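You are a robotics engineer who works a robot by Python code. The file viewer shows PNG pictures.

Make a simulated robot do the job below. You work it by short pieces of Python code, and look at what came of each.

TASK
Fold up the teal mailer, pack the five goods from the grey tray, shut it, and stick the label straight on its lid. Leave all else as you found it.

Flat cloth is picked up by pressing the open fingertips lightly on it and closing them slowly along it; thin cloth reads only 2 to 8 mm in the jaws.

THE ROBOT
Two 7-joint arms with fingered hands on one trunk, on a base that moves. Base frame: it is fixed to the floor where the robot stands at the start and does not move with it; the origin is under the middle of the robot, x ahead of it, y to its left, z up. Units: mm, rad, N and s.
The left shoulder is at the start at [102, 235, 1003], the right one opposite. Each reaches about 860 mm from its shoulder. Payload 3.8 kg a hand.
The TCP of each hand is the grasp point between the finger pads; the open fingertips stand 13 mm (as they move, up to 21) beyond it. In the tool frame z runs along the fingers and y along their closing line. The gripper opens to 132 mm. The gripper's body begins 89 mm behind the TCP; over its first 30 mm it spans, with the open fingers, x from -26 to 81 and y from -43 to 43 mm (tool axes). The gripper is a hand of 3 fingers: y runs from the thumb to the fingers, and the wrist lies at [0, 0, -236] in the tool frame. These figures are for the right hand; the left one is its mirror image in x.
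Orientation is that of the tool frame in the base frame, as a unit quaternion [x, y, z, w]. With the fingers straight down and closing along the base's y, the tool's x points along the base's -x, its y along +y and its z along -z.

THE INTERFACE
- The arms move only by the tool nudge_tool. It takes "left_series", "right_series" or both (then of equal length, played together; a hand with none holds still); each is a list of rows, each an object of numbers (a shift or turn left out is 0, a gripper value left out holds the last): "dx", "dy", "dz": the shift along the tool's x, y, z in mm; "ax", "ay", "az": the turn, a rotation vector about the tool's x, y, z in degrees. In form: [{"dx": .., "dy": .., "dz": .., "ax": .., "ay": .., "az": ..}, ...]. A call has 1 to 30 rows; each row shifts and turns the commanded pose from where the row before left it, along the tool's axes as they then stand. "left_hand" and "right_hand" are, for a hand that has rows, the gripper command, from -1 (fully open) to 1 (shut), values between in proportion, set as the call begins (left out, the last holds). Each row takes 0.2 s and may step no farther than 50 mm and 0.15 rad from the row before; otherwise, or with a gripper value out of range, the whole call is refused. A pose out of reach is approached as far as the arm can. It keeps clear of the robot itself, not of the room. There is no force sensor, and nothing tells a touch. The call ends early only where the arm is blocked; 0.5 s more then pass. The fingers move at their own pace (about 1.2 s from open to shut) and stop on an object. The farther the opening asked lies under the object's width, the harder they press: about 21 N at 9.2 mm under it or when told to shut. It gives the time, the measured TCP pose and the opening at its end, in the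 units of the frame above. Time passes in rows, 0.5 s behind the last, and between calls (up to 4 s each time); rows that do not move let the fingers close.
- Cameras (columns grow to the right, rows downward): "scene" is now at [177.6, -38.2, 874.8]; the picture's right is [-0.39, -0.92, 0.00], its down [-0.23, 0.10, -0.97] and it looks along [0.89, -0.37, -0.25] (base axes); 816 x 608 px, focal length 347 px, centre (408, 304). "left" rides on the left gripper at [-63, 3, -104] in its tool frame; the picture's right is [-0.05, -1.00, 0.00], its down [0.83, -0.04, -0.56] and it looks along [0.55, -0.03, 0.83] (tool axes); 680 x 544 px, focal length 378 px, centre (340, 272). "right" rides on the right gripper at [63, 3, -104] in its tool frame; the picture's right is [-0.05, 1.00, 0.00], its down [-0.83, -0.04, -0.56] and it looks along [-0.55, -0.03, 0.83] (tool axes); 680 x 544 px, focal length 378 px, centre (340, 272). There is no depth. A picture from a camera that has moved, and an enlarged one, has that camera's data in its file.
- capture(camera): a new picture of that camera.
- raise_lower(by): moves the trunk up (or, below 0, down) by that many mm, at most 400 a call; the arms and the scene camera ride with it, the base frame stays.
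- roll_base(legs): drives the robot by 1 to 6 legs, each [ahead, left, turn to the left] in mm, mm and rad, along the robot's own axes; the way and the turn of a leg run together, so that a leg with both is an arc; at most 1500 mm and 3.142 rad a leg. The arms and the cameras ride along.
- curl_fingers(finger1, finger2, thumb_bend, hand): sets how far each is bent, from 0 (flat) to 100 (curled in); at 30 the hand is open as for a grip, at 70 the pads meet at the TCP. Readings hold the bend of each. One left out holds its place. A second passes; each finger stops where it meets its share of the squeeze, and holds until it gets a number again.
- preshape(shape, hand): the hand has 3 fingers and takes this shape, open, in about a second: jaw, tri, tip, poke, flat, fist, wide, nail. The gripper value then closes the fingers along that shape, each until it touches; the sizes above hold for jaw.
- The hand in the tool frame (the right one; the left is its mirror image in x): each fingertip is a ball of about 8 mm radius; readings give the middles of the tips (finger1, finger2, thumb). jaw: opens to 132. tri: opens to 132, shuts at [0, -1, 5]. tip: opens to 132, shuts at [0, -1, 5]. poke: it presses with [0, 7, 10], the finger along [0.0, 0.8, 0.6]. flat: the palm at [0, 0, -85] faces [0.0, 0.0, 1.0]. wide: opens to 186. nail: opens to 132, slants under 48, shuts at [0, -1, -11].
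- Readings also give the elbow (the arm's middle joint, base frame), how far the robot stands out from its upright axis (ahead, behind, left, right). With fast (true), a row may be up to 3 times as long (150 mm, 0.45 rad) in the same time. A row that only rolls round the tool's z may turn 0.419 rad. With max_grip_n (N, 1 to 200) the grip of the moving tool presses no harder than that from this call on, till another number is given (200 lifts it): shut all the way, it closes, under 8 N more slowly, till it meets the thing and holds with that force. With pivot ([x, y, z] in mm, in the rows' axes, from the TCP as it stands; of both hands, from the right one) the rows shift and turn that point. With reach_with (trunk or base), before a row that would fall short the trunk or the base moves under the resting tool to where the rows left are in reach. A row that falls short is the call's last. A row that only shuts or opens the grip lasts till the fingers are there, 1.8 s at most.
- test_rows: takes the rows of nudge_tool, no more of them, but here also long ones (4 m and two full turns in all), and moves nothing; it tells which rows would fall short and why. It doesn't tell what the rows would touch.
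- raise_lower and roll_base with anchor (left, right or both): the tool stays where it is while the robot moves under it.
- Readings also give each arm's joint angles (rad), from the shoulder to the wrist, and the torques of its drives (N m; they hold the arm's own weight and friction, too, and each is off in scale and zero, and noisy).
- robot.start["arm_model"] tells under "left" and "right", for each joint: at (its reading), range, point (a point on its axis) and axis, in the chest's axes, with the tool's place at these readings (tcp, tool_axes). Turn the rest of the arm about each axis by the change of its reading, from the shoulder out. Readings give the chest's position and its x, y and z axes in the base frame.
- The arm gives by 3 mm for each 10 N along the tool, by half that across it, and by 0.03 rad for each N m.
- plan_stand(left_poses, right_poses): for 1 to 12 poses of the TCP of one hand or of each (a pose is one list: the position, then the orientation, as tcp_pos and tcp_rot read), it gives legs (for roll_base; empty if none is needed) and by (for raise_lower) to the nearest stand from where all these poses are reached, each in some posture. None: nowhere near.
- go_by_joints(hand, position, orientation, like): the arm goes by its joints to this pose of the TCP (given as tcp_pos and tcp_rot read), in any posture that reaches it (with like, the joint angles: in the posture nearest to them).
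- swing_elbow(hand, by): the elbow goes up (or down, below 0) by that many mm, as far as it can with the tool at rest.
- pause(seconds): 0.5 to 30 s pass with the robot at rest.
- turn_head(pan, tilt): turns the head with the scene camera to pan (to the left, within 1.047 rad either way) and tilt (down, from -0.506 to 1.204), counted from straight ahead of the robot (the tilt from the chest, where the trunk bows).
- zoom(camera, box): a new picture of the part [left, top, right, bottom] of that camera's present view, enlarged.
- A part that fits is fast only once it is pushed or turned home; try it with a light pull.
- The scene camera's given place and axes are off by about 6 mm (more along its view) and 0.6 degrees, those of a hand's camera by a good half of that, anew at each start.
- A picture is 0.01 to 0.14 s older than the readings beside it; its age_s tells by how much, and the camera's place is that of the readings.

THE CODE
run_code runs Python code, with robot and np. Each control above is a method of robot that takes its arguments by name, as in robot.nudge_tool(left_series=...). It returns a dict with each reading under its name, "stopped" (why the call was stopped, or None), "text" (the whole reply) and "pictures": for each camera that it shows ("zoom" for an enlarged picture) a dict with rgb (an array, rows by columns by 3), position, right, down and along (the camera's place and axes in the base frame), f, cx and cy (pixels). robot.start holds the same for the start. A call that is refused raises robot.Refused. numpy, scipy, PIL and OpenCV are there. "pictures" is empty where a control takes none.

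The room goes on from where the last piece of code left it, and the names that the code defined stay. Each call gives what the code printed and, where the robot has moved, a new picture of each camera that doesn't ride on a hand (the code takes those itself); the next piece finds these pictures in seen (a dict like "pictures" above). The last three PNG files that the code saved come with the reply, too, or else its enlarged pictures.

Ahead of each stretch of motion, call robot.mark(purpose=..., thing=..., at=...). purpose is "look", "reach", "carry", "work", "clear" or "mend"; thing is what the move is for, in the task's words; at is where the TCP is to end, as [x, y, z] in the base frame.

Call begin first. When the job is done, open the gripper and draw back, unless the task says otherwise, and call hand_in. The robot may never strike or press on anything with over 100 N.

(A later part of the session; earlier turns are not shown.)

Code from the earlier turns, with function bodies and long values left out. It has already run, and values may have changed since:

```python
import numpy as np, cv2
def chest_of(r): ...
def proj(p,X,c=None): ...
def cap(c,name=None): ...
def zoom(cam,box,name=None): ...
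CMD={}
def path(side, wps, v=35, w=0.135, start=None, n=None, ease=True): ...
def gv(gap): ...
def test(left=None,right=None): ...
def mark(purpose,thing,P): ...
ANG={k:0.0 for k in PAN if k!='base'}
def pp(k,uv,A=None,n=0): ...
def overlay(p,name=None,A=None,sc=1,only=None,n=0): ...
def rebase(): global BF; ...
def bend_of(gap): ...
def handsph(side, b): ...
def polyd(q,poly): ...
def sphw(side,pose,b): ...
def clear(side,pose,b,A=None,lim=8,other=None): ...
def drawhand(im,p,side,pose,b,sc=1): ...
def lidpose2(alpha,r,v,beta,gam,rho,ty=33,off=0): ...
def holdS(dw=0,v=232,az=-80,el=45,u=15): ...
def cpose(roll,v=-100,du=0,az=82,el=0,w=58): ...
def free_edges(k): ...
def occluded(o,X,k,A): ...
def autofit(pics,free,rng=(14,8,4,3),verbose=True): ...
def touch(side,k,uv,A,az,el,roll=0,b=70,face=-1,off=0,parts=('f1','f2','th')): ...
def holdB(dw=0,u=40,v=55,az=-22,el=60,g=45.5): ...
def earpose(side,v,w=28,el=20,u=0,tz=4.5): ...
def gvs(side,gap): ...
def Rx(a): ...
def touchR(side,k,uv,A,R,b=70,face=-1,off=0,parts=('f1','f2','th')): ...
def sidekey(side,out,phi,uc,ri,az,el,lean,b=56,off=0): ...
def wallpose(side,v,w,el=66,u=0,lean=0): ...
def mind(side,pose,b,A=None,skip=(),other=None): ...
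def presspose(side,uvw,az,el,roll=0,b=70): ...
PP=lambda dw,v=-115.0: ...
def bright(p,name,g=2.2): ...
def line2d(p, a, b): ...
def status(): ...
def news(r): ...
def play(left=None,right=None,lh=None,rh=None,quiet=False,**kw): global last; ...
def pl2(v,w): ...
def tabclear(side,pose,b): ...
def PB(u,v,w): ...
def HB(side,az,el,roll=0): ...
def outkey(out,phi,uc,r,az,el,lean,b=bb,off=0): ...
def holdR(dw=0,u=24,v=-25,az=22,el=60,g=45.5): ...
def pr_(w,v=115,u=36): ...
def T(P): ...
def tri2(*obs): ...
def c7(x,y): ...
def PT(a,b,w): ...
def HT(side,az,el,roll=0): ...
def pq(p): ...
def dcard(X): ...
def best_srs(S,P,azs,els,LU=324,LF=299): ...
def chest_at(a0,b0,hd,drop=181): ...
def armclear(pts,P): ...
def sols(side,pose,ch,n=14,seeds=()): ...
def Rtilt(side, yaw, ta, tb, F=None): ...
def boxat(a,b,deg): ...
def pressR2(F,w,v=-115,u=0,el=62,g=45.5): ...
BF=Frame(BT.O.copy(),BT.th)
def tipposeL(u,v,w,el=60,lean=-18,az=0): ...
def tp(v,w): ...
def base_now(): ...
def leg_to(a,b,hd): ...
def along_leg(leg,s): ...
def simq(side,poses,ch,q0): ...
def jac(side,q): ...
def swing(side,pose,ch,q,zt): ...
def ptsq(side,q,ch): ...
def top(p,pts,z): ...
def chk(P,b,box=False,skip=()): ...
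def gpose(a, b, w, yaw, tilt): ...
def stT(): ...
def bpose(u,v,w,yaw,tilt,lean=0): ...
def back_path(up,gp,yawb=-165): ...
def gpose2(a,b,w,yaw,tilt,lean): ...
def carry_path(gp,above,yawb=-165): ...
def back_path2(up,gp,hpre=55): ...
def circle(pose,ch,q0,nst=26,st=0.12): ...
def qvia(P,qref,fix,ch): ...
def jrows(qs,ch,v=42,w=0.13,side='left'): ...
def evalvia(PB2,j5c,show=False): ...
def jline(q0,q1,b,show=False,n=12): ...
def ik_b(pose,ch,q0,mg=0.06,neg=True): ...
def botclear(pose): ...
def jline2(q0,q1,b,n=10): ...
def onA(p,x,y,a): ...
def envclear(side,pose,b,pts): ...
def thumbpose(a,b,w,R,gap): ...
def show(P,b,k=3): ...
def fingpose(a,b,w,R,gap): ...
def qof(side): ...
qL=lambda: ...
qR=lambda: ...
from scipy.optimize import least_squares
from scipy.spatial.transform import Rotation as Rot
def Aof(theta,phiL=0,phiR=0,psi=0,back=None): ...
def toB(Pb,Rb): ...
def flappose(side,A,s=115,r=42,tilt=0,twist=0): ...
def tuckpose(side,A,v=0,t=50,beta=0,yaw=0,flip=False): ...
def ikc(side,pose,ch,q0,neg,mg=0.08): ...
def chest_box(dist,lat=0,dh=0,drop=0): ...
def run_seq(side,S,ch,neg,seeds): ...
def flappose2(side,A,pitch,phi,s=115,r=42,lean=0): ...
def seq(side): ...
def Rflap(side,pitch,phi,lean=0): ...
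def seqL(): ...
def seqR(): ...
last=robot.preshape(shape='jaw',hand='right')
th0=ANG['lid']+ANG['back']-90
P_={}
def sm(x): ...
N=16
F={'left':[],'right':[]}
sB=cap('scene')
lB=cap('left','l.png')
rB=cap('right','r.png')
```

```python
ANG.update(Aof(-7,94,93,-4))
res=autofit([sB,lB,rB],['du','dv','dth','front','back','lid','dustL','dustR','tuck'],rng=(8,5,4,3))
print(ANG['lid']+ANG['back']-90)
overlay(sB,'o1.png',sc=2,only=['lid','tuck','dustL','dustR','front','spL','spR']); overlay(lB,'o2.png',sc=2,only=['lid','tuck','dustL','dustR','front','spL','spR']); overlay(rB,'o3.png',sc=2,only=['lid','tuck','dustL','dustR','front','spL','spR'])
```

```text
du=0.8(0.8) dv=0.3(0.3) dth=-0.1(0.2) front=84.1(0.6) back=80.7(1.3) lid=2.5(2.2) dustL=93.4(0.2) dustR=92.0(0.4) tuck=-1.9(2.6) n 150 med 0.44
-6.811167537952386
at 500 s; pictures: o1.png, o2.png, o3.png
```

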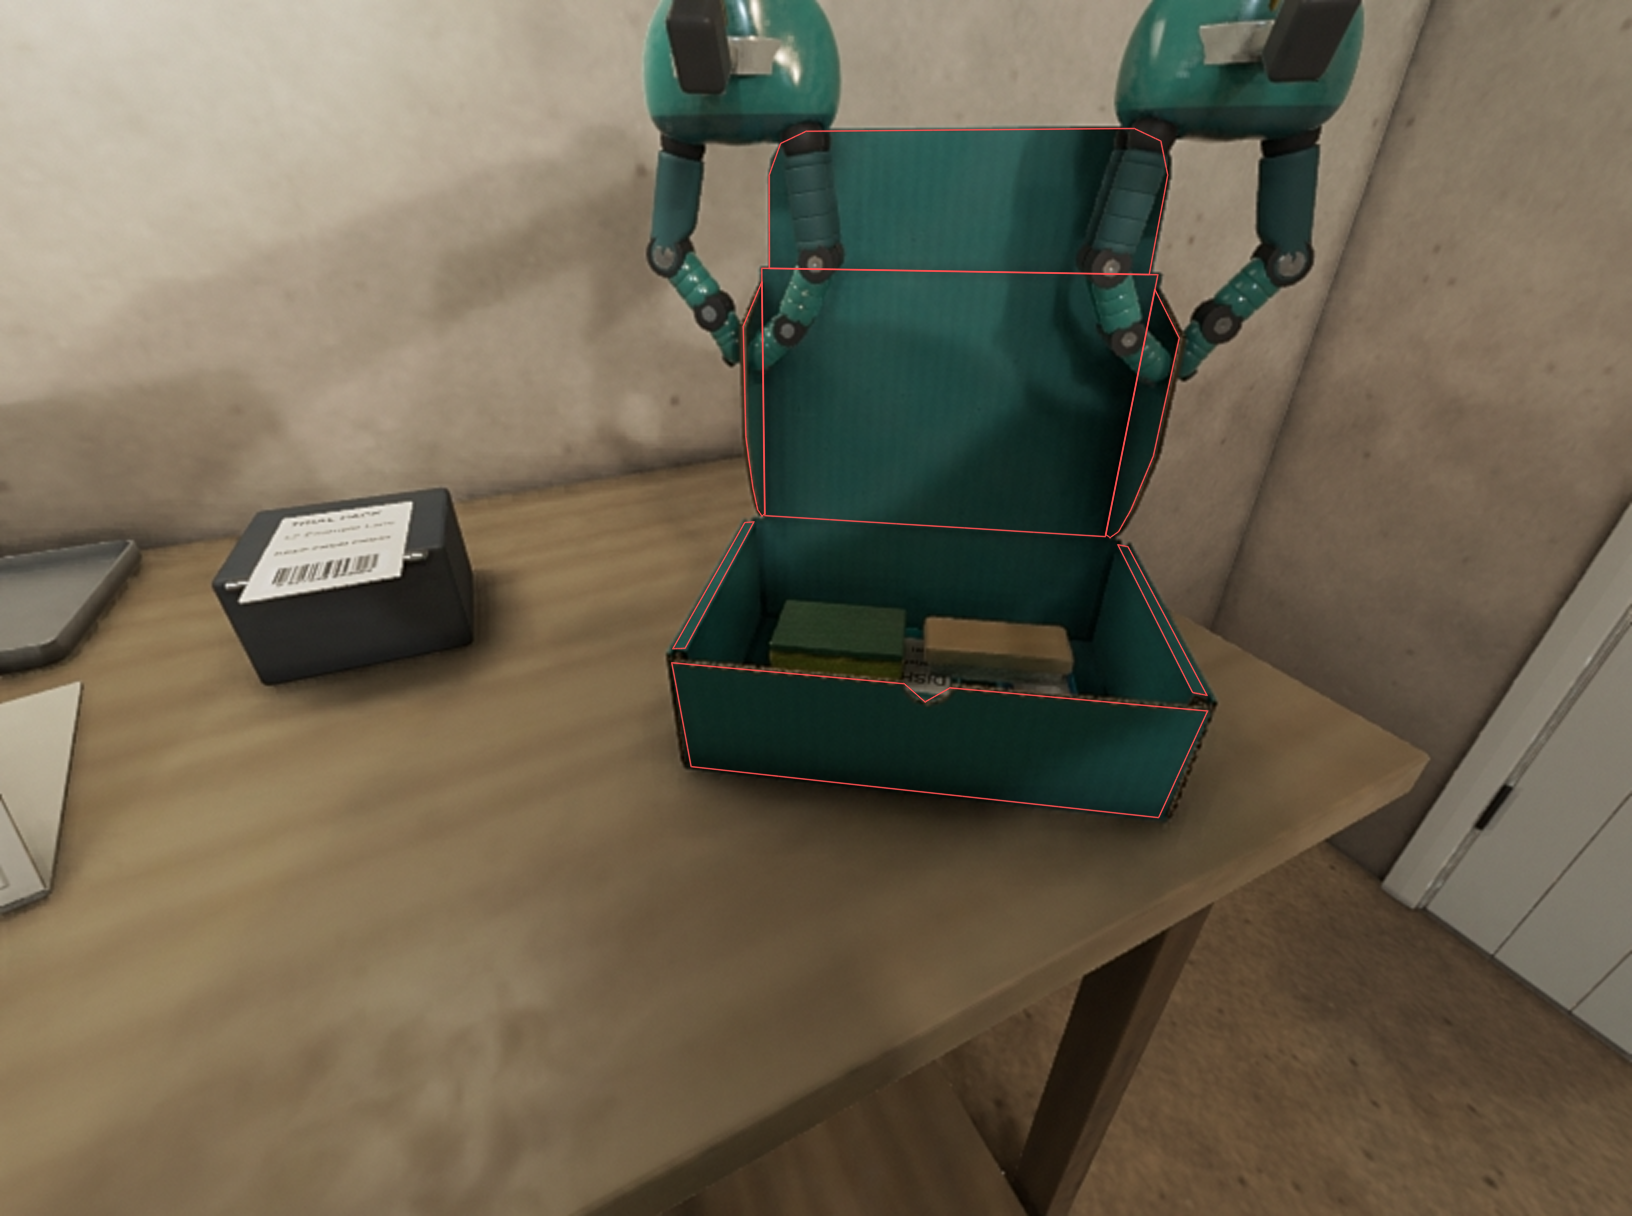

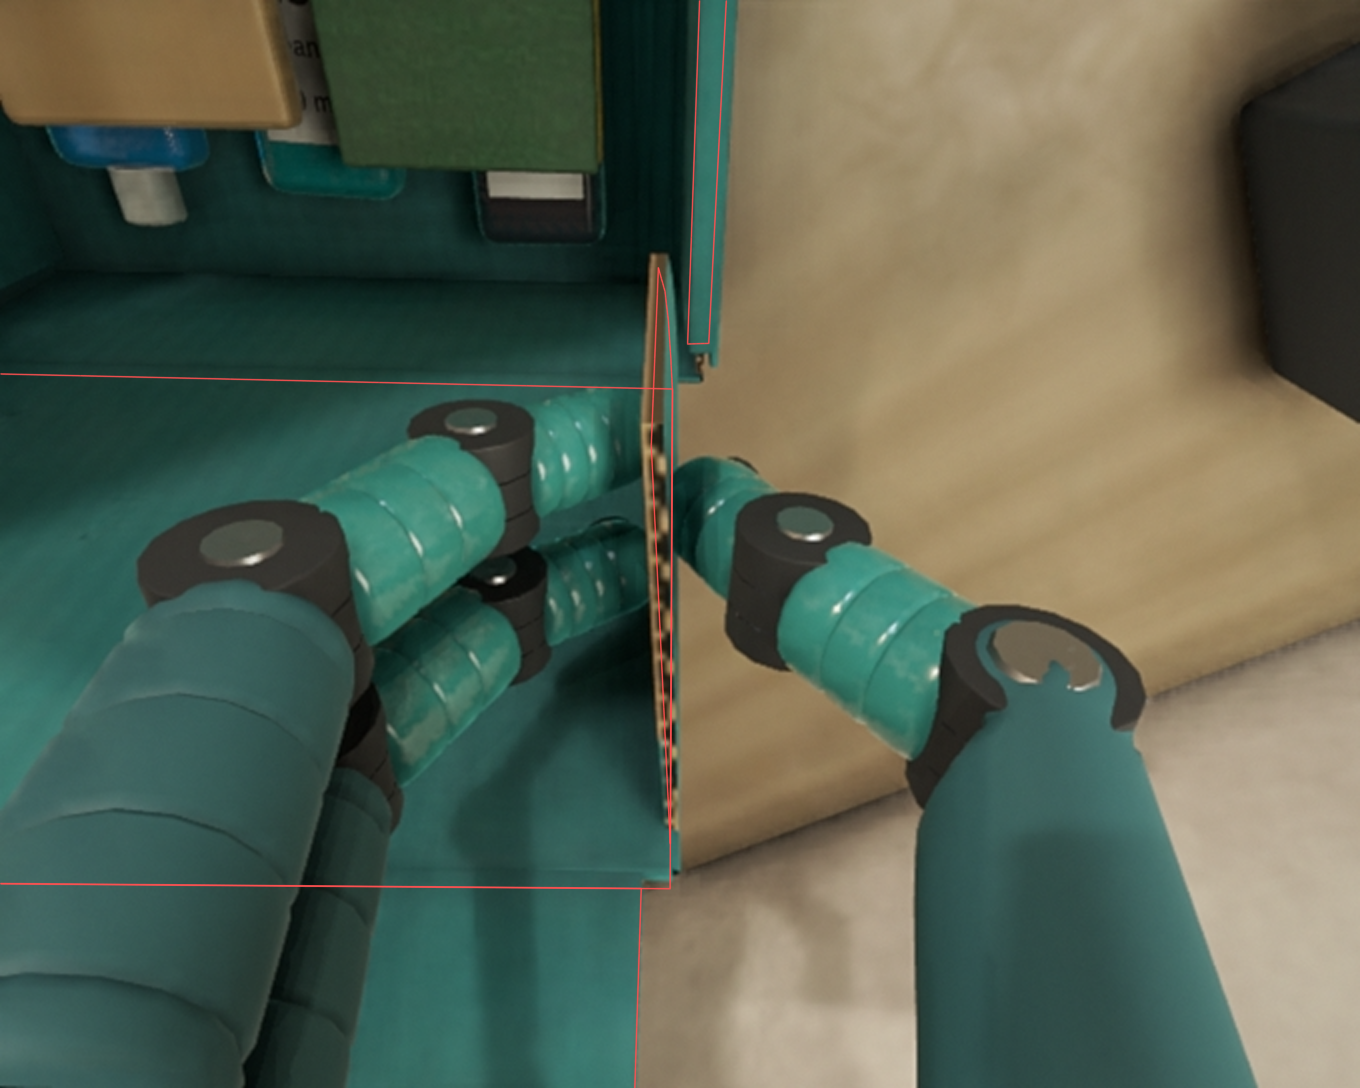

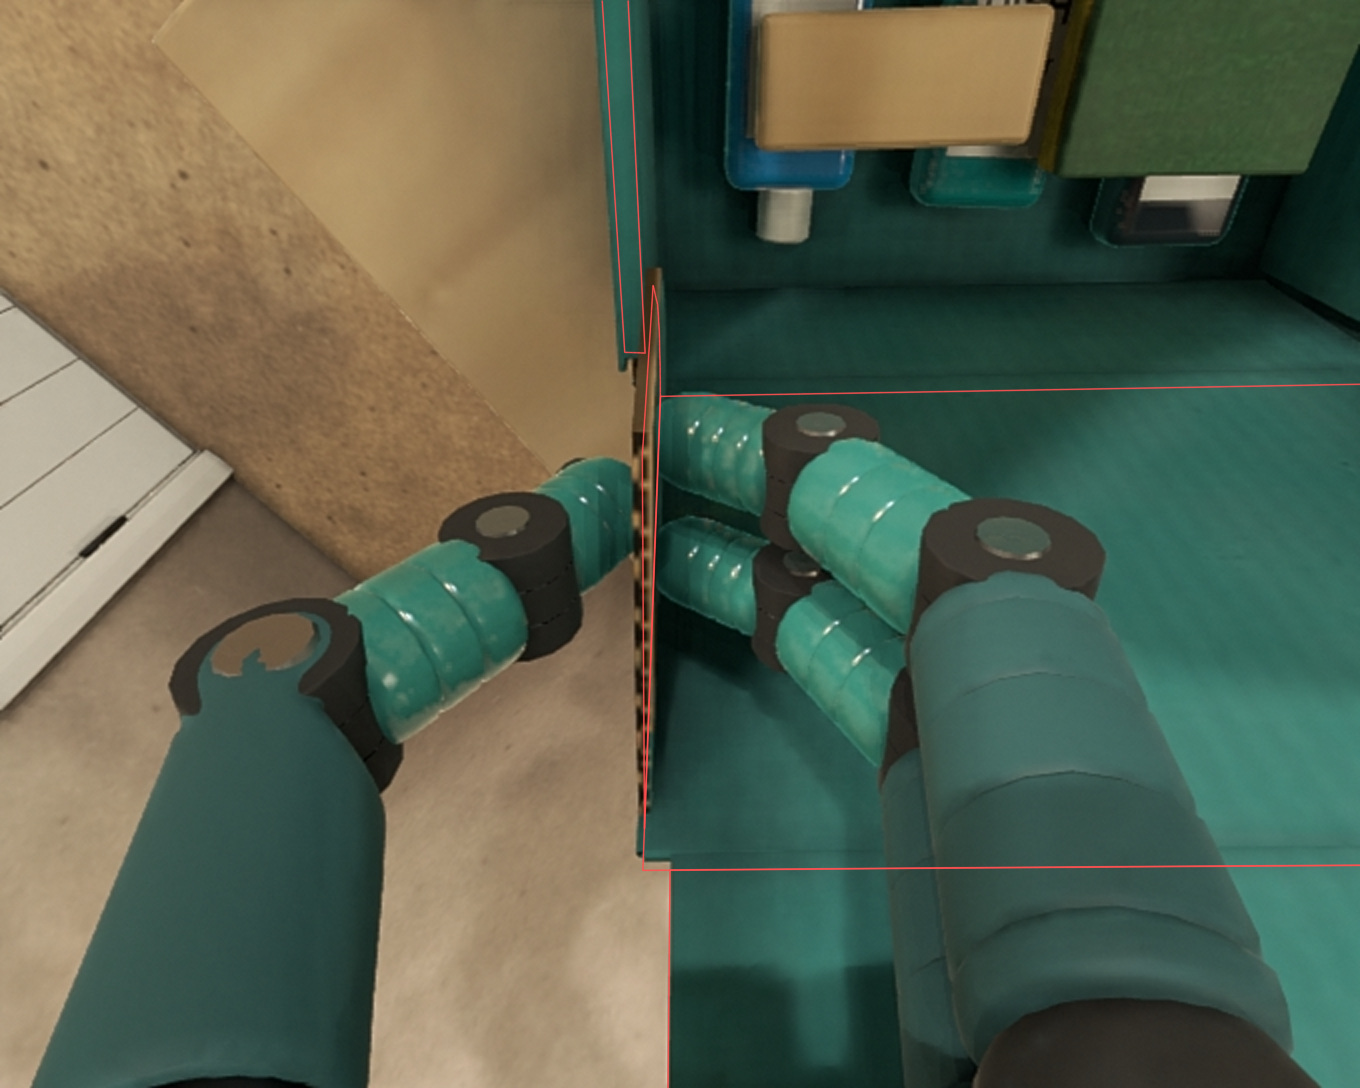

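```python
ANG.update(du=0,dv=0,dth=0,back=83.0,front=85.0)
def swingrows(ths,phs,pits,tws):
    return {s:[flappose2(s,Aof(t,p,p,-4),pi,tw,s=112) for t,p,pi,tw in zip(ths,phs,pits,tws)] for s in ('left','right')}
ths=[-6,-2,4,11,18,25,30]; phs=[102,105,105,105,105,105,105]
pits=[2+ (t+7)*(28-2)/37 for t in ths]; tws=[88]*7
G=swingrows(ths,phs,pits,tws)
for s in G:
    o=simq(s,G[s],chest_of(last),qL() if s=='left' else qR()); print(s,o[-1][0].round(2).tolist(),max(x[1] for x in o))
mark('work','mailer lid',G['right'][-1][0])
r=play(left=G['left'],right=G['right'])
sB=cap('scene'); lB=cap('left','l.png'); rB=cap('right','r.png')
```

```text
left [1.22, 0.76, -0.96, 1.88, -2.26, 1.61, 2.76] 0.0006042227363495581
right [1.17, 0.66, -0.87, 1.85, 0.8, -1.7, -0.43] 0.0005978458781413518
left tcp [ -5.  101.3 152.3] meas-cmd [0.6 2.2 1.5] [-0.3 -0.2  0.7] gap 0.7 q [1.21, 0.76, -0.93, 1.89, -2.27, 1.62, 2.76] tq [13.6, 2.3, 4.8, 2.5, 0.4, -0.7, 0.1]
   tips [[-12.5, 93.8, 141.1], [8.0, 97.3, 154.1], [-2.7, 111.5, 149.7]]
right tcp [  -5.4 -101.   152.3] meas-cmd [ 0.1 -1.9  1.5] [ 0.2 -0.3 -0.4] gap 3.4 q [1.19, 0.68, -0.89, 1.86, 0.82, -1.68, -0.4] tq [13.6, 3.5, 5.8, 1.8, -0.4, 1.0, -0.0]
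   tips [[-13.4, -92.4, 141.7], [6.2, -97.5, 155.7], [-3.7, -111.1, 149.3]]
at 501 s; pictures: scene, l.png, r.png
```

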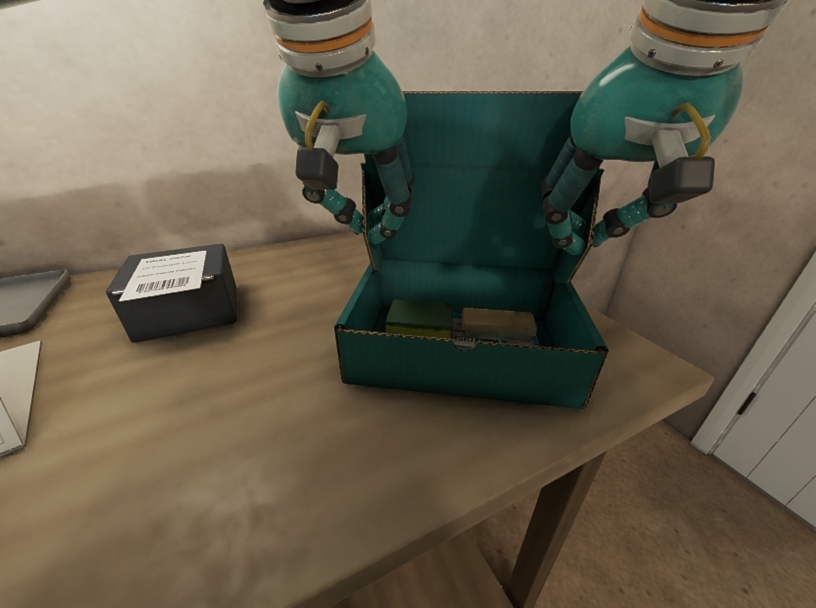

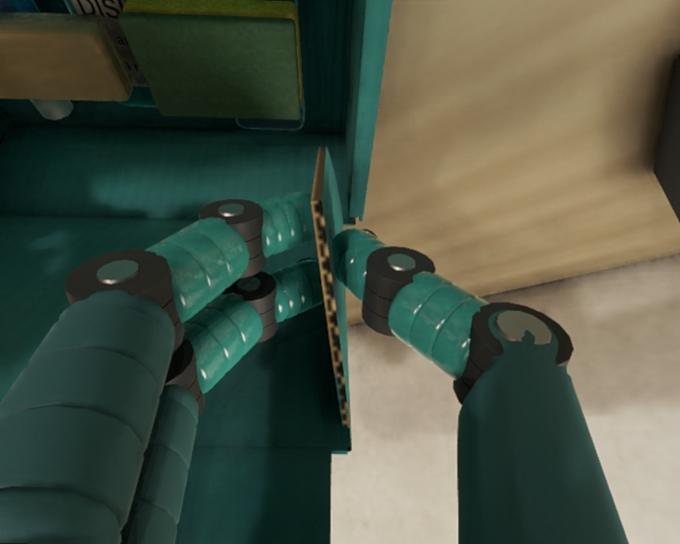

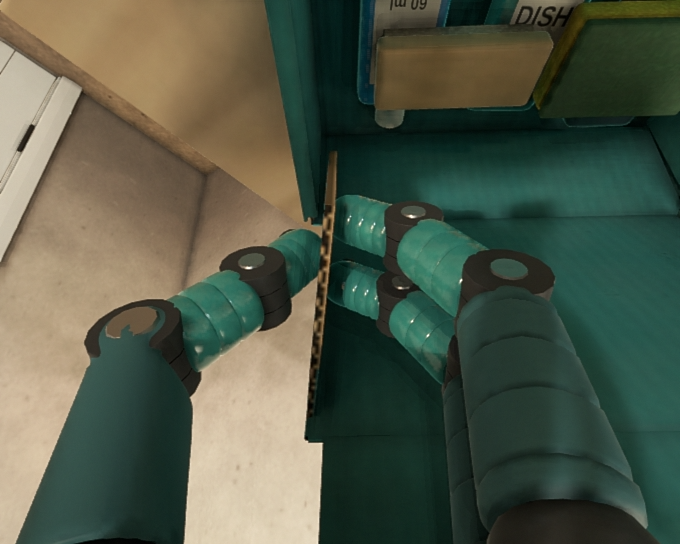

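```python
ANG.update(Aof(30,100,100,-4))
res=autofit([sB,lB,rB],['du','dv','dth','pitch','front','back','lid','dustL','dustR','tuck'],rng=(8,5,4,3))
print(ANG['lid']+ANG['back']-90)
zB=zoom('scene',[320,150,630,420]); overlay(zB,'o1.png',only=['lid','tuck','dustL','dustR','front','spL','spR','back'])
overlay(lB,'o2.png',sc=1.5,only=['lid','tuck','dustL','dustR','front','spL','spR','back']); overlay(rB,'o3.png',sc=1.5,only=['lid','tuck','dustL','dustR','front','spL','spR','back'])
```

```text
du=2.4(0.6) dv=-0.1(0.2) dth=0.9(0.2) pitch=-3.1(0.6) front=91.0(1.2) back=74.0(1.6) lid=43.1(2.2) dustL=100.1(0.3) dustR=93.3(0.4) tuck=1.7(3.1) n 122 med 0.34
27.079892912909912
at 501 s; pictures: o1.png, o2.png, o3.png
```

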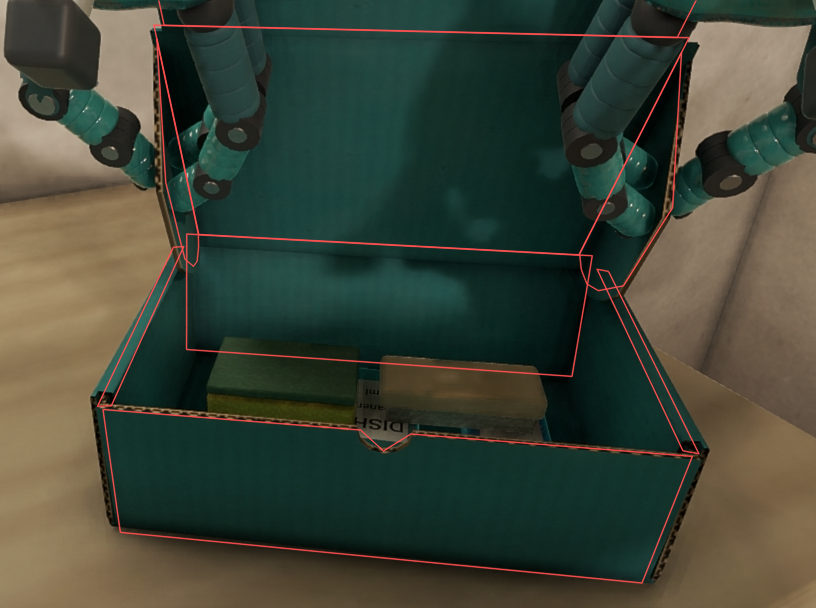

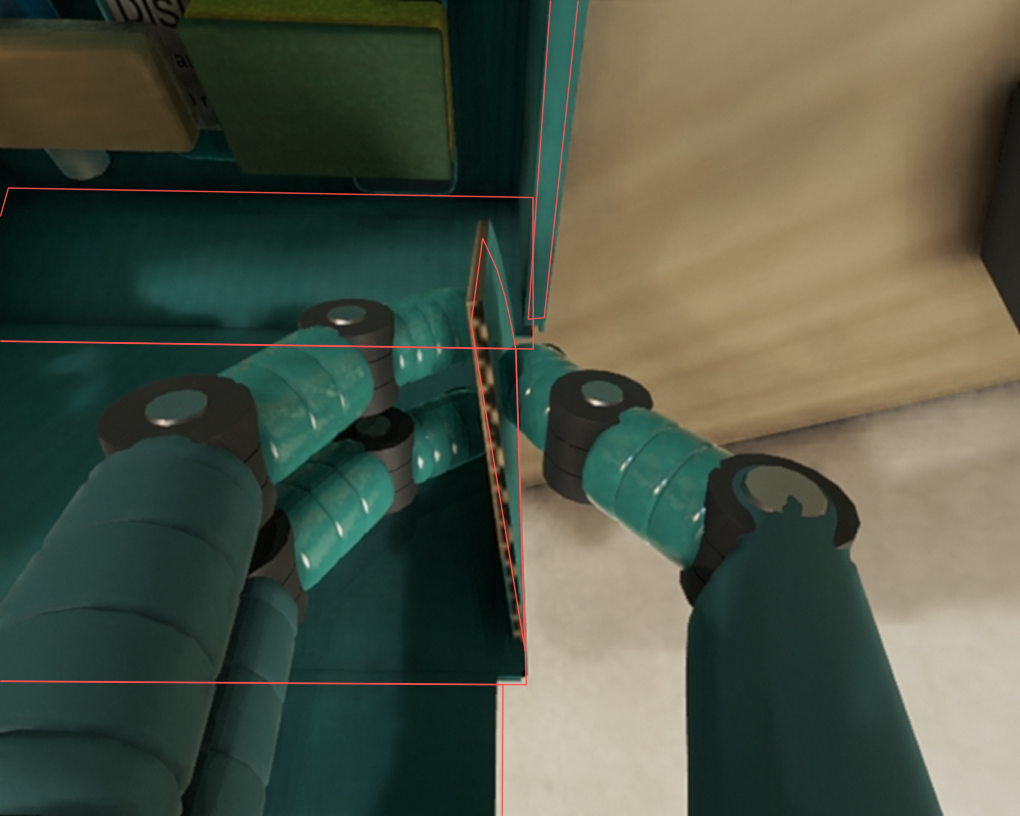

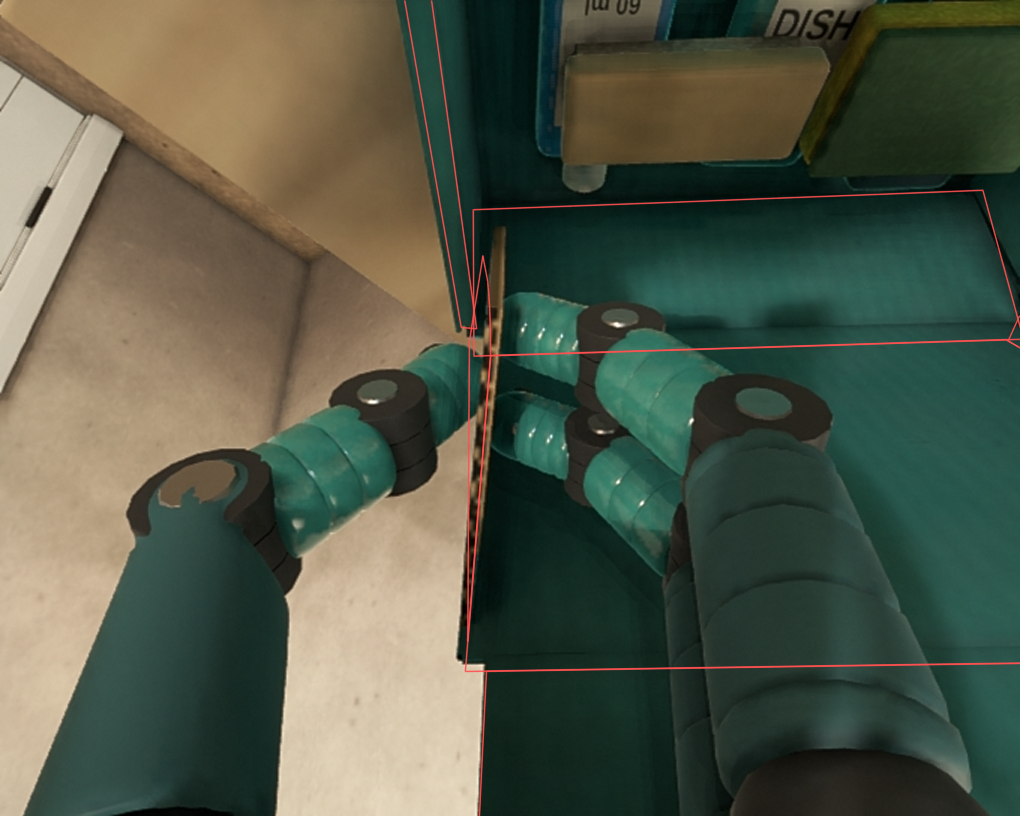

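```python
ANG.update(du=0,dv=0,dth=0,pitch=0,back=83.0,front=85.0)
ths=[34,40,46,51,53]; phs=[104,103,102,101,101]
pits=[28+(t-30)*(44-28)/23 for t in ths]
G={'left':[flappose2('left',Aof(t,p,p,-4),pi,tw,s=113) for t,p,pi,tw in zip(ths,phs,pits,[87,86,85,84,84])],
   'right':[flappose2('right',Aof(t,p,p,-4),pi,tw,s=113) for t,p,pi,tw in zip(ths,phs,pits,[88]*5)]}
for s in G:
    o=simq(s,G[s],chest_of(last),qL() if s=='left' else qR()); print(s,o[-1][0].round(2).tolist(),max(x[1] for x in o), BF.inv(G[s][-1][0]).round(0), mind(s,G[s][-1],69,Aof(53,97,97,-4),skip=('dustL','dustR')), mind(s,G[s][-1],58,Aof(53,89,89,-4),skip=('dustL','dustR')))
test(G['left'],G['right'])
```

```text
left [1.06, 0.79, -1.1, 2.11, -2.72, 1.55, 2.89] 0.00033357105291779217 [-29. 102. 110.] (0.3, 'block-tuck') (0.3, 'block-tuck')
right [1.03, 0.71, -1.05, 2.08, 0.39, -1.6, -0.23] 0.0003274863201087936 [ -29. -102.  110.] (0.8, 'palm-tuck') (0.8, 'palm-tuck')
left_series every row is in reach
left fingertips at the last pose, as now bent (base frame): [[561.0, -113.0, 897.0], [572.0, -124.0, 915.0], [578.0, -108.0, 908.0]]
right_series every row is in reach
right fingertips at the last pose, as now bent (base frame): [[417.0, -237.0, 899.0], [425.0, -251.0, 917.0], [409.0, -254.0, 909.0]]
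at 501 s; pictures: scene
```

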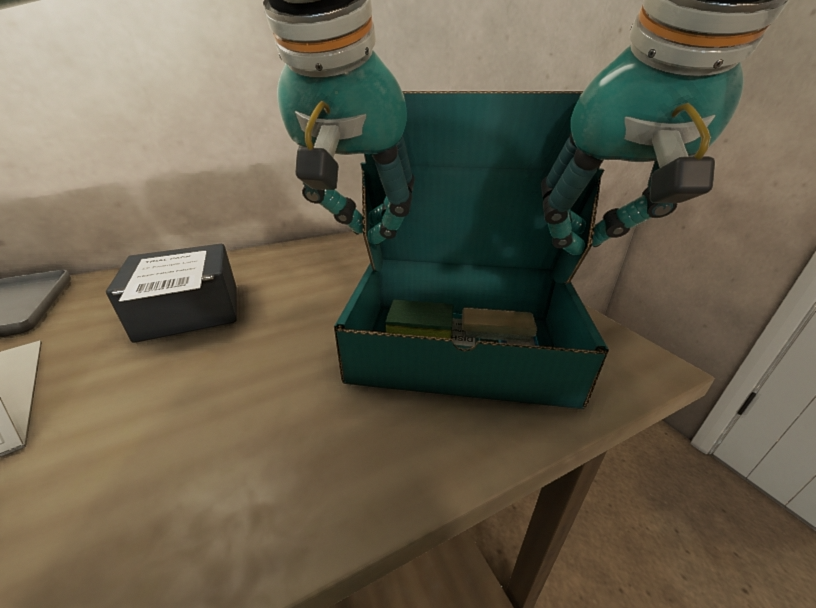

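```python
ths=[34,40,45,49,50]; phs=[104,103,102,101,101]
pits=[28+(t-30)*(45-28)/20 for t in ths]
G={'left':[flappose2('left',Aof(t,p,p,-4),pi,tw,s=113) for t,p,pi,tw in zip(ths,phs,pits,[87,86,85,84,84])],
   'right':[flappose2('right',Aof(t,p,p,-4),pi,tw,s=113) for t,p,pi,tw in zip(ths,phs,pits,[88]*5)]}
for s in G:
    o=simq(s,G[s],chest_of(last),qL() if s=='left' else qR()); print(s,o[-1][0].round(2).tolist(),max(x[1] for x in o), mind(s,G[s][-1],69,Aof(50,97,97,-4),skip=('dustL','dustR')))
mark('work','mailer lid',G['right'][-1][0])
r=play(left=G['left'],right=G['right'])
sB=cap('scene'); lB=cap('left','l.png'); rB=cap('right','r.png')
```

```text
left [1.06, 0.8, -1.09, 2.12, -2.73, 1.55, 2.89] 0.0003828640568507644 (2.0, 'block-tuck')
right [1.03, 0.71, -1.05, 2.09, 0.37, -1.6, -0.22] 0.0003751738645886882 (2.9, 'block-tuck')
left tcp [-28.8 102.7 116.3] meas-cmd [-1.4  0.7  0.9] [-0.4 -0.2  0.6] gap 0.8 q [1.05, 0.8, -1.09, 2.13, -2.74, 1.55, 2.9] tq [11.6, 2.6, 4.1, 2.6, -0.1, -0.7, 0.0]
   tips [[-33.0, 96.0, 103.1], [-17.1, 97.8, 121.6], [-25.3, 112.8, 115.0]]
right tcp [ -26.4 -103.2  116.4] meas-cmd [ 1.  -1.3  1. ] [-0.  -0.1 -0.1] gap 2.9 q [1.03, 0.72, -1.05, 2.09, 0.38, -1.6, -0.22] tq [12.3, 2.1, 5.3, 2.6, -0.6, 0.8, 0.0]
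   tips [[-31.9, -96.5, 104.1], [-15.4, -97.3, 121.9], [-23.8, -113.3, 114.0]]
at 503 s; pictures: scene, l.png, r.png
```

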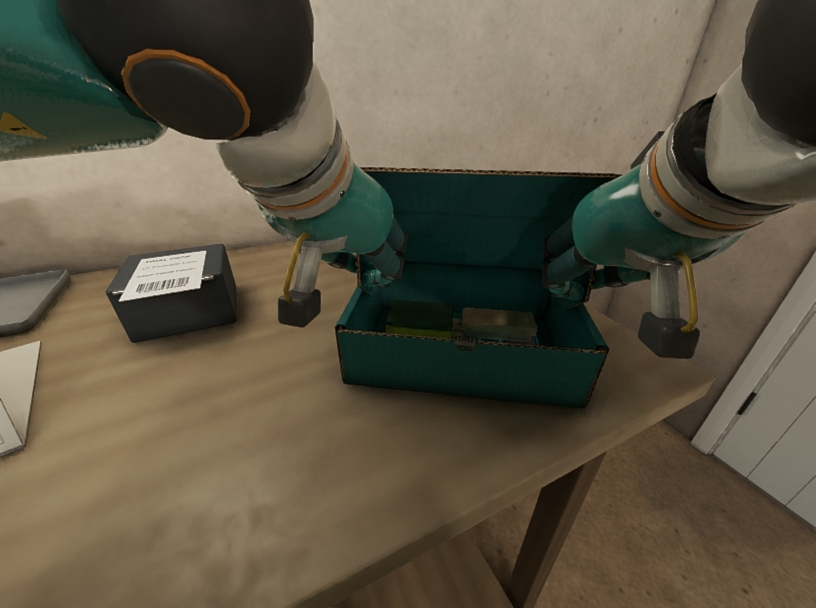

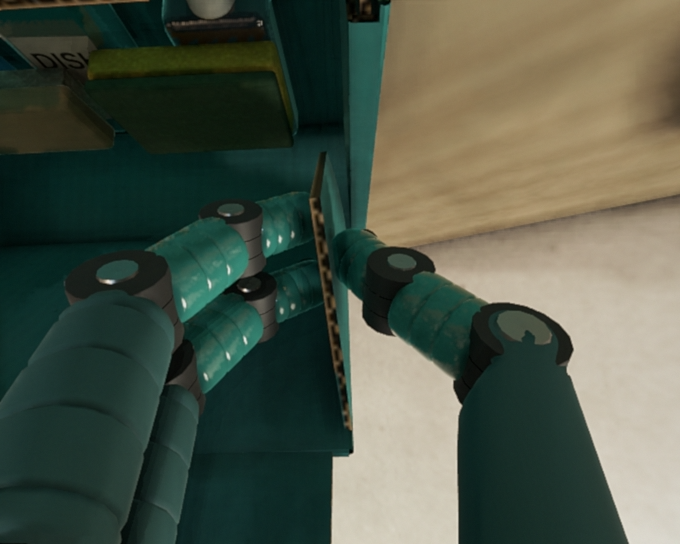

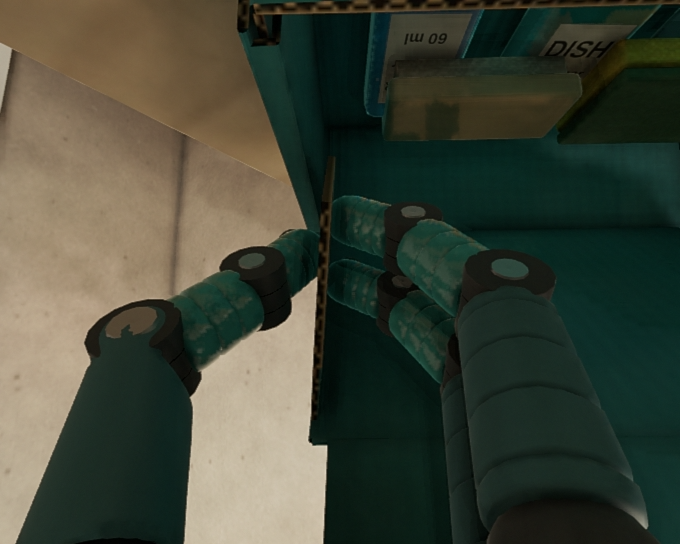

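```python
ANG.update(Aof(50,96,96,-2)); ANG.update(du=2.5)
res=autofit([sB,lB,rB],['du','dv','dth','lid','tuck','back'],rng=(8,5,4,3))
th=ANG['lid']+ANG['back']-90; print(th)
zB=zoom('scene',[320,150,630,420]); overlay(zB,'o1.png',only=['lid','tuck','dustL','dustR','front','spL','spR','back'])
overlay(lB,'o2.png',sc=1.5,only=['lid','tuck','dustL','dustR','front','spL','spR','back']); overlay(rB,'o3.png',sc=1.5,only=['lid','tuck','dustL','dustR','front','spL','spR','back'])
```

```text
du=1.8(0.3) dv=-1.3(0.3) dth=0.8(0.2) lid=43.1(4.2) tuck=8.5(3.1) back=92.7(2.9) n 79 med 0.29
45.83770671426552
at 503 s; pictures: o1.png, o2.png, o3.png
```

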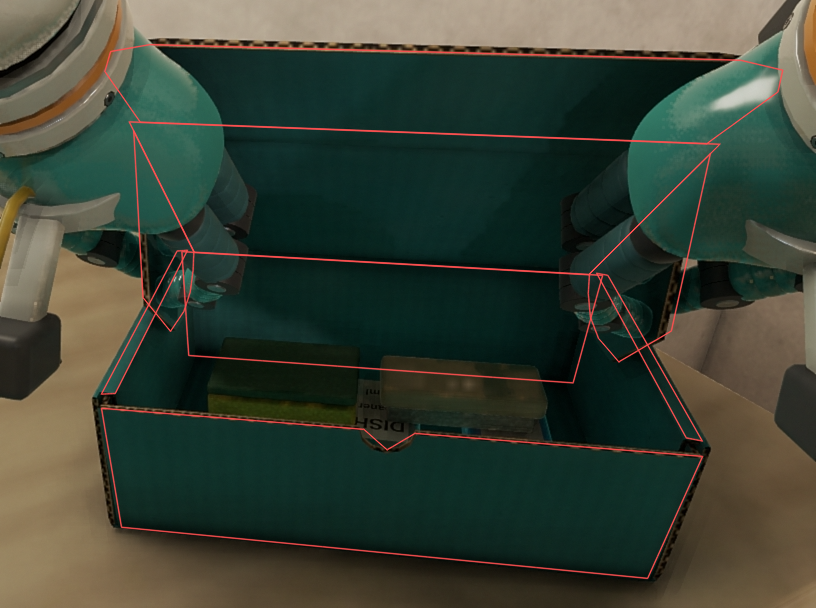

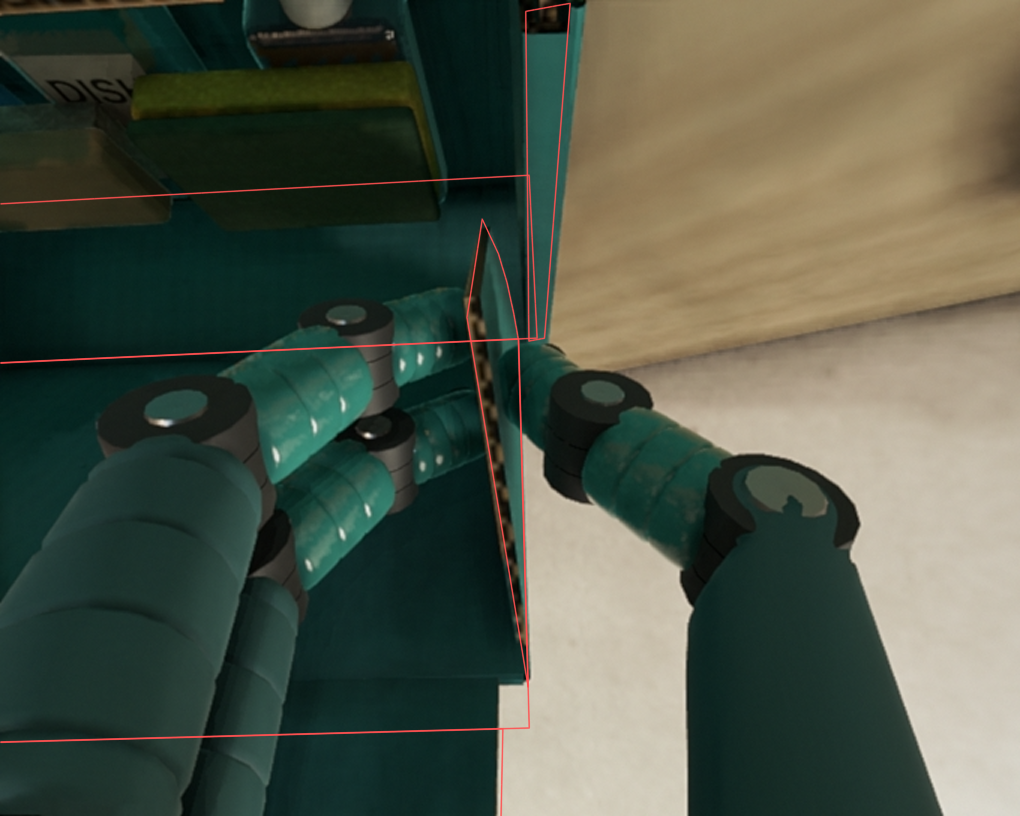

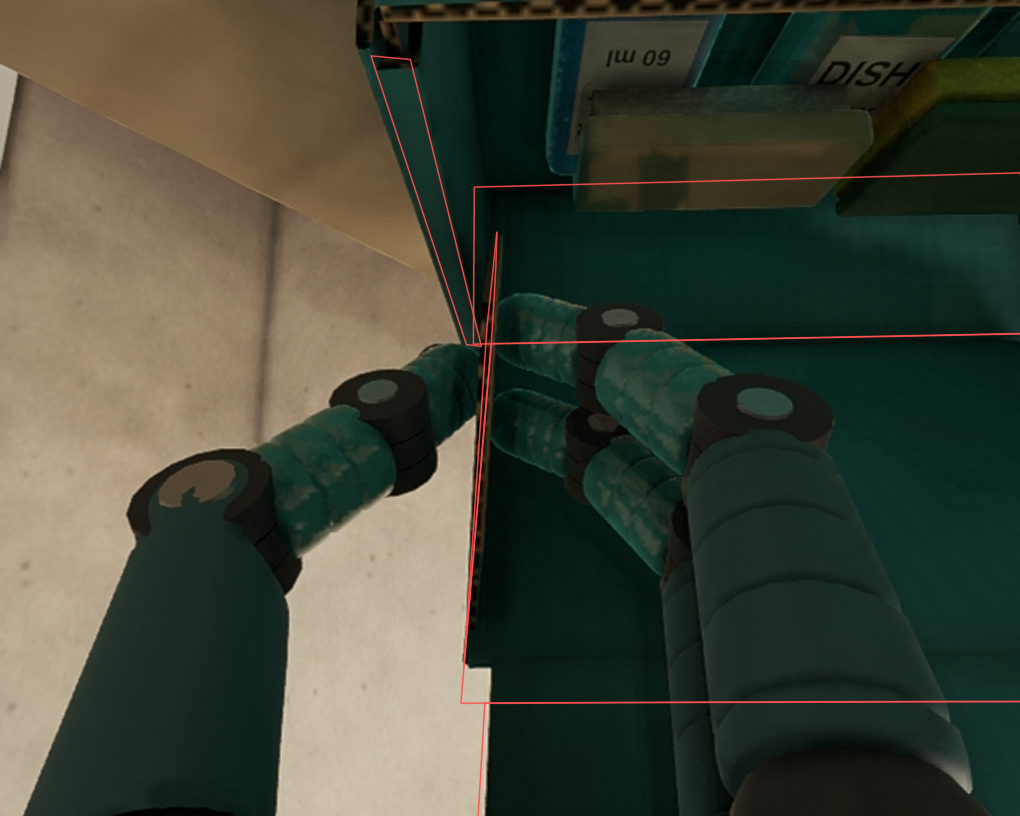

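```python
def Wp(k,uv,A): 
    X=pp(k,uv,A); return np.array([PB(*x) for x in X])
def linedist(p,k,uv2,A,xy):
    a,b=[np.ravel(proj(p,X)) [:2] for X in Wp(k,uv2,A)]; d=(b-a)/np.linalg.norm(b-a); return np.cross(d,np.array(xy)-a)
def manfit(pts,lines,free,prior=None):
    x0=np.array([ANG[k] for k in free],float)
    def f(x):
        A=dict(ANG); A.update(dict(zip(free,x))); r=[]
        for p,k,uv,xy in pts: r+=list((np.ravel(proj(p,Wp(k,[uv],A)[0]))[:2]-xy)*378/p['f'])
        for p,k,uv2,xy in lines: r.append(linedist(p,k,uv2,A,xy)*378/p['f'])
        r+=list(0.05*(x-x0))
        for k,(m,w) in (prior or {}).items(): r.append((A[k]-m)*w)
        return np.array(r)
    r=least_squares(f,x0); ANG.update(dict(zip(free,r.x))); print({k:round(float(v),1) for k,v in zip(free,r.x)},'theta',round(ANG['lid']+ANG['back']-90,1),np.round(r.fun,1).tolist())
ANG.update(back=84,lid=56,tuck=0,dv=-0.5,dth=0.3,du=2)
print(np.ravel(proj(lB,Wp('lid',[(299.3,110)],ANG)[0])))
manfit([(lB,'lid',(299.3,110),(527/1.5,681/1.5)),(rB,'lid',(299.3,-110),(467/1.5,664/1.5))],
       [(zB,'lid',[(299.3,100),(299.3,-100)],(230,140)),(zB,'lid',[(299.3,100),(299.3,-100)],(620,156)),
        (zB,'tuck',[(366.5,80),(366.5,-80)],(200,42)),(zB,'tuck',[(366.5,80),(366.5,-80)],(700,56)),
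        (zB,'lid',[(149.7,100),(149.7,-100)],(400,262)),(lB,'lid',[(149.7,100),(149.7,-100)],(100/1.5,360/1.5)),(rB,'lid',[(149.7,100),(149.7,-100)],(850/1.5,340/1.5))],
       ['back','lid','tuck','dv','dth'])
overlay(zB,'o1.png',only=['lid','tuck','dustL','dustR','front','spL','spR','back'])
```

```text
[355.5 445.1]
{'back': 86.9, 'lid': 52.3, 'tuck': -2.0, 'dv': -1.1, 'dth': 0.3} theta 49.3 [2.1, 0.6, -2.2, 0.2, -0.5, -0.9, -0.0, 0.0, 1.7, 2.4, 1.9, 0.1, -0.2, -0.1, -0.0, 0.0]
at 503 s; pictures: o1.png
```

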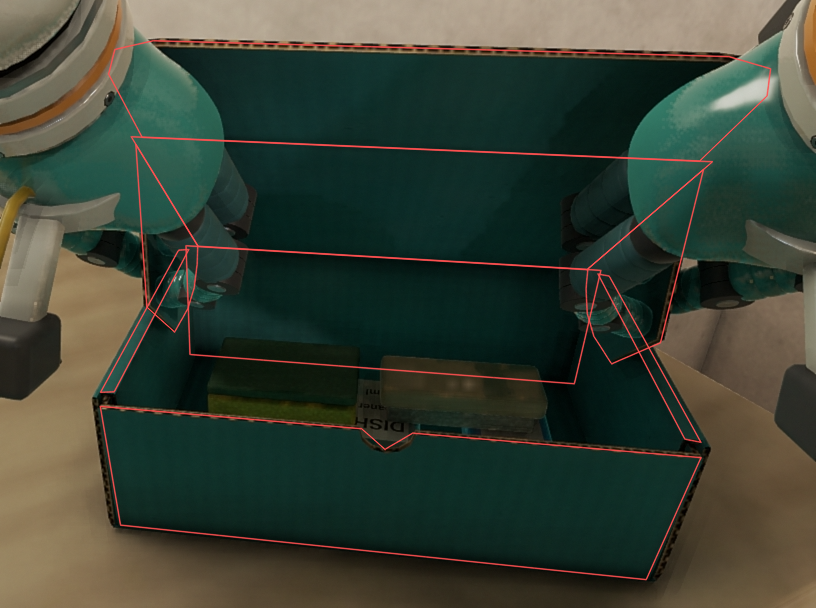

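```python
rebase(); th=ANG['lid']+ANG['back']-90
def LP(s,v,n,A=None):
    A=A or ANG; X=pp('lid',[(149.7+s,v),(149.7+s+1,v)],A); d=X[1]-X[0]; nn=np.array([-d[2],0,d[0]]); return X[0]+n*nn
print(LP(113,-102,42), BF.inv(CMD['right'][0]))
Ac=dict(ANG); Ac['dustR']=89
g=tuckpose('right',Ac,-62,54,0,-28)
def slerpR(R1,R2,f): return R1@Rot.from_rotvec(f*Rot.from_matrix(R1.T@R2).as_rotvec()).as_matrix()
Rc=CMD['right'][1]
wps=[(PB(*LP(152,-112,45)),Rc,22),
     (PB(*LP(192,-135,38)),slerpR(Rc,g[1],0.35)),
     (PB(*LP(225,-128,14)),slerpR(Rc,g[1],0.75)),
     (PB(*LP(222,-92,2)),g[1]),
     g+(18,)]
PR=path('right',wps)
o=simq('right',PR,chest_of(last),qR())
for p,x in zip(PR,o): print(BF.inv(p[0]).round(0),x[0].round(2).tolist(),round(x[1],1),mind('right',p,57,Ac),'wrist',BF.inv(x[2][5]).round(0))
print('left wrist',BF.inv(CMD['left'][0]-236*CMD['left'][1][:,2]).round(0))
test(None,PR)
```

```text
[ -32.7 -102.   116.4] [ -29.9 -100.7  115.4]
[ -40. -103.  122.] [1.03, 0.73, -1.04, 2.14, 0.38, -1.63, -0.21] 0.0 (12.6, 'block-tuck') wrist [-207. -102.  289.]
[ -58. -109.  134.] [1.03, 0.75, -1.03, 2.22, 0.4, -1.69, -0.19] 0.0 (18.4, 'f2P-tuck') wrist [-226. -108.  302.]
[ -69. -116.  144.] [1.03, 0.8, -1.03, 2.28, 0.41, -1.69, -0.23] 0.0 (22.4, 'f2P-tuck') wrist [-239. -119.  308.]
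[ -77. -123.  152.] [1.04, 0.87, -1.06, 2.35, 0.4, -1.65, -0.32] 0.0 (29.8, 'f2T-tuck') wrist [-251. -134.  311.]
[ -84. -130.  159.] [1.05, 0.94, -1.08, 2.41, 0.4, -1.59, -0.41] 0.0 (33.3, 'f2T-tuck') wrist [-262. -150.  313.]
[ -88. -134.  166.] [1.06, 1.01, -1.1, 2.45, 0.39, -1.52, -0.51] 0.0 (35.4, 'f2T-tuck') wrist [-269. -163.  315.]
[ -90. -135.  173.] [1.08, 1.06, -1.12, 2.48, 0.39, -1.45, -0.61] 0.0 (35.2, 'f2T-tuck') wrist [-272. -174.  319.]
[ -92. -134.  183.] [1.05, 1.1, -1.08, 2.49, 0.41, -1.39, -0.75] 0.0 (33.3, 'f2T-tuck') wrist [-274. -183.  325.]
[ -94. -133.  192.] [0.71, 0.89, -0.64, 2.49, 0.43, -1.49, -1.25] 0.0 (31.3, 'f2T-tuck') wrist [-274. -192.  333.]
[ -96. -131.  201.] [0.55, 0.64, -0.39, 2.49, 0.44, -1.59, -1.68] 0.0 (30.3, 'f2T-tuck') wrist [-274. -201.  340.]
[ -98. -129.  208.] [0.5, 0.49, -0.26, 2.49, 0.46, -1.65, -1.99] 0.0 (31.8, 'f2T-tuck') wrist [-272. -209.  346.]
[-100. -126.  212.] [0.51, 0.54, -0.25, 2.49, 0.54, -1.61, -2.08] 0.0 (28.3, 'thT-tuck') wrist [-269. -215.  350.]
[ -97. -114.  216.] [0.55, 0.57, -0.27, 2.46, 0.6, -1.58, -2.18] 0.0 (18.6, 'thT-tuck') wrist [-261. -213.  354.]
[-92. -99. 217.] [0.6, 0.58, -0.3, 2.42, 0.65, -1.55, -2.27] 0.0 (14.7, 'thT-tuck') wrist [-249. -206.  358.]
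[-86. -85. 217.] [0.63, 0.58, -0.34, 2.38, 0.66, -1.53, -2.32] 0.0 (17.4, 'thT-tuck') wrist [-239. -196.  359.]
[-78. -70. 212.] [0.66, 0.54, -0.38, 2.34, 0.61, -1.52, -2.32] 0.0 (19.5, 'thT-tuck') wrist [-231. -181.  354.]
[-73. -62. 209.] [0.67, 0.53, -0.4, 2.32, 0.59, -1.51, -2.32] 0.0 (20.3, 'f1T-tuck') wrist [-226. -173.  350.]
left wrist [-196.  104.  282.]
right_series every row is in reach
right fingertips at the last pose, as now bent (base frame): [[413.0, -197.0, 998.0], [423.0, -178.0, 1007.0], [424.0, -195.0, 1015.0]]
at 503 s; pictures: scene
```

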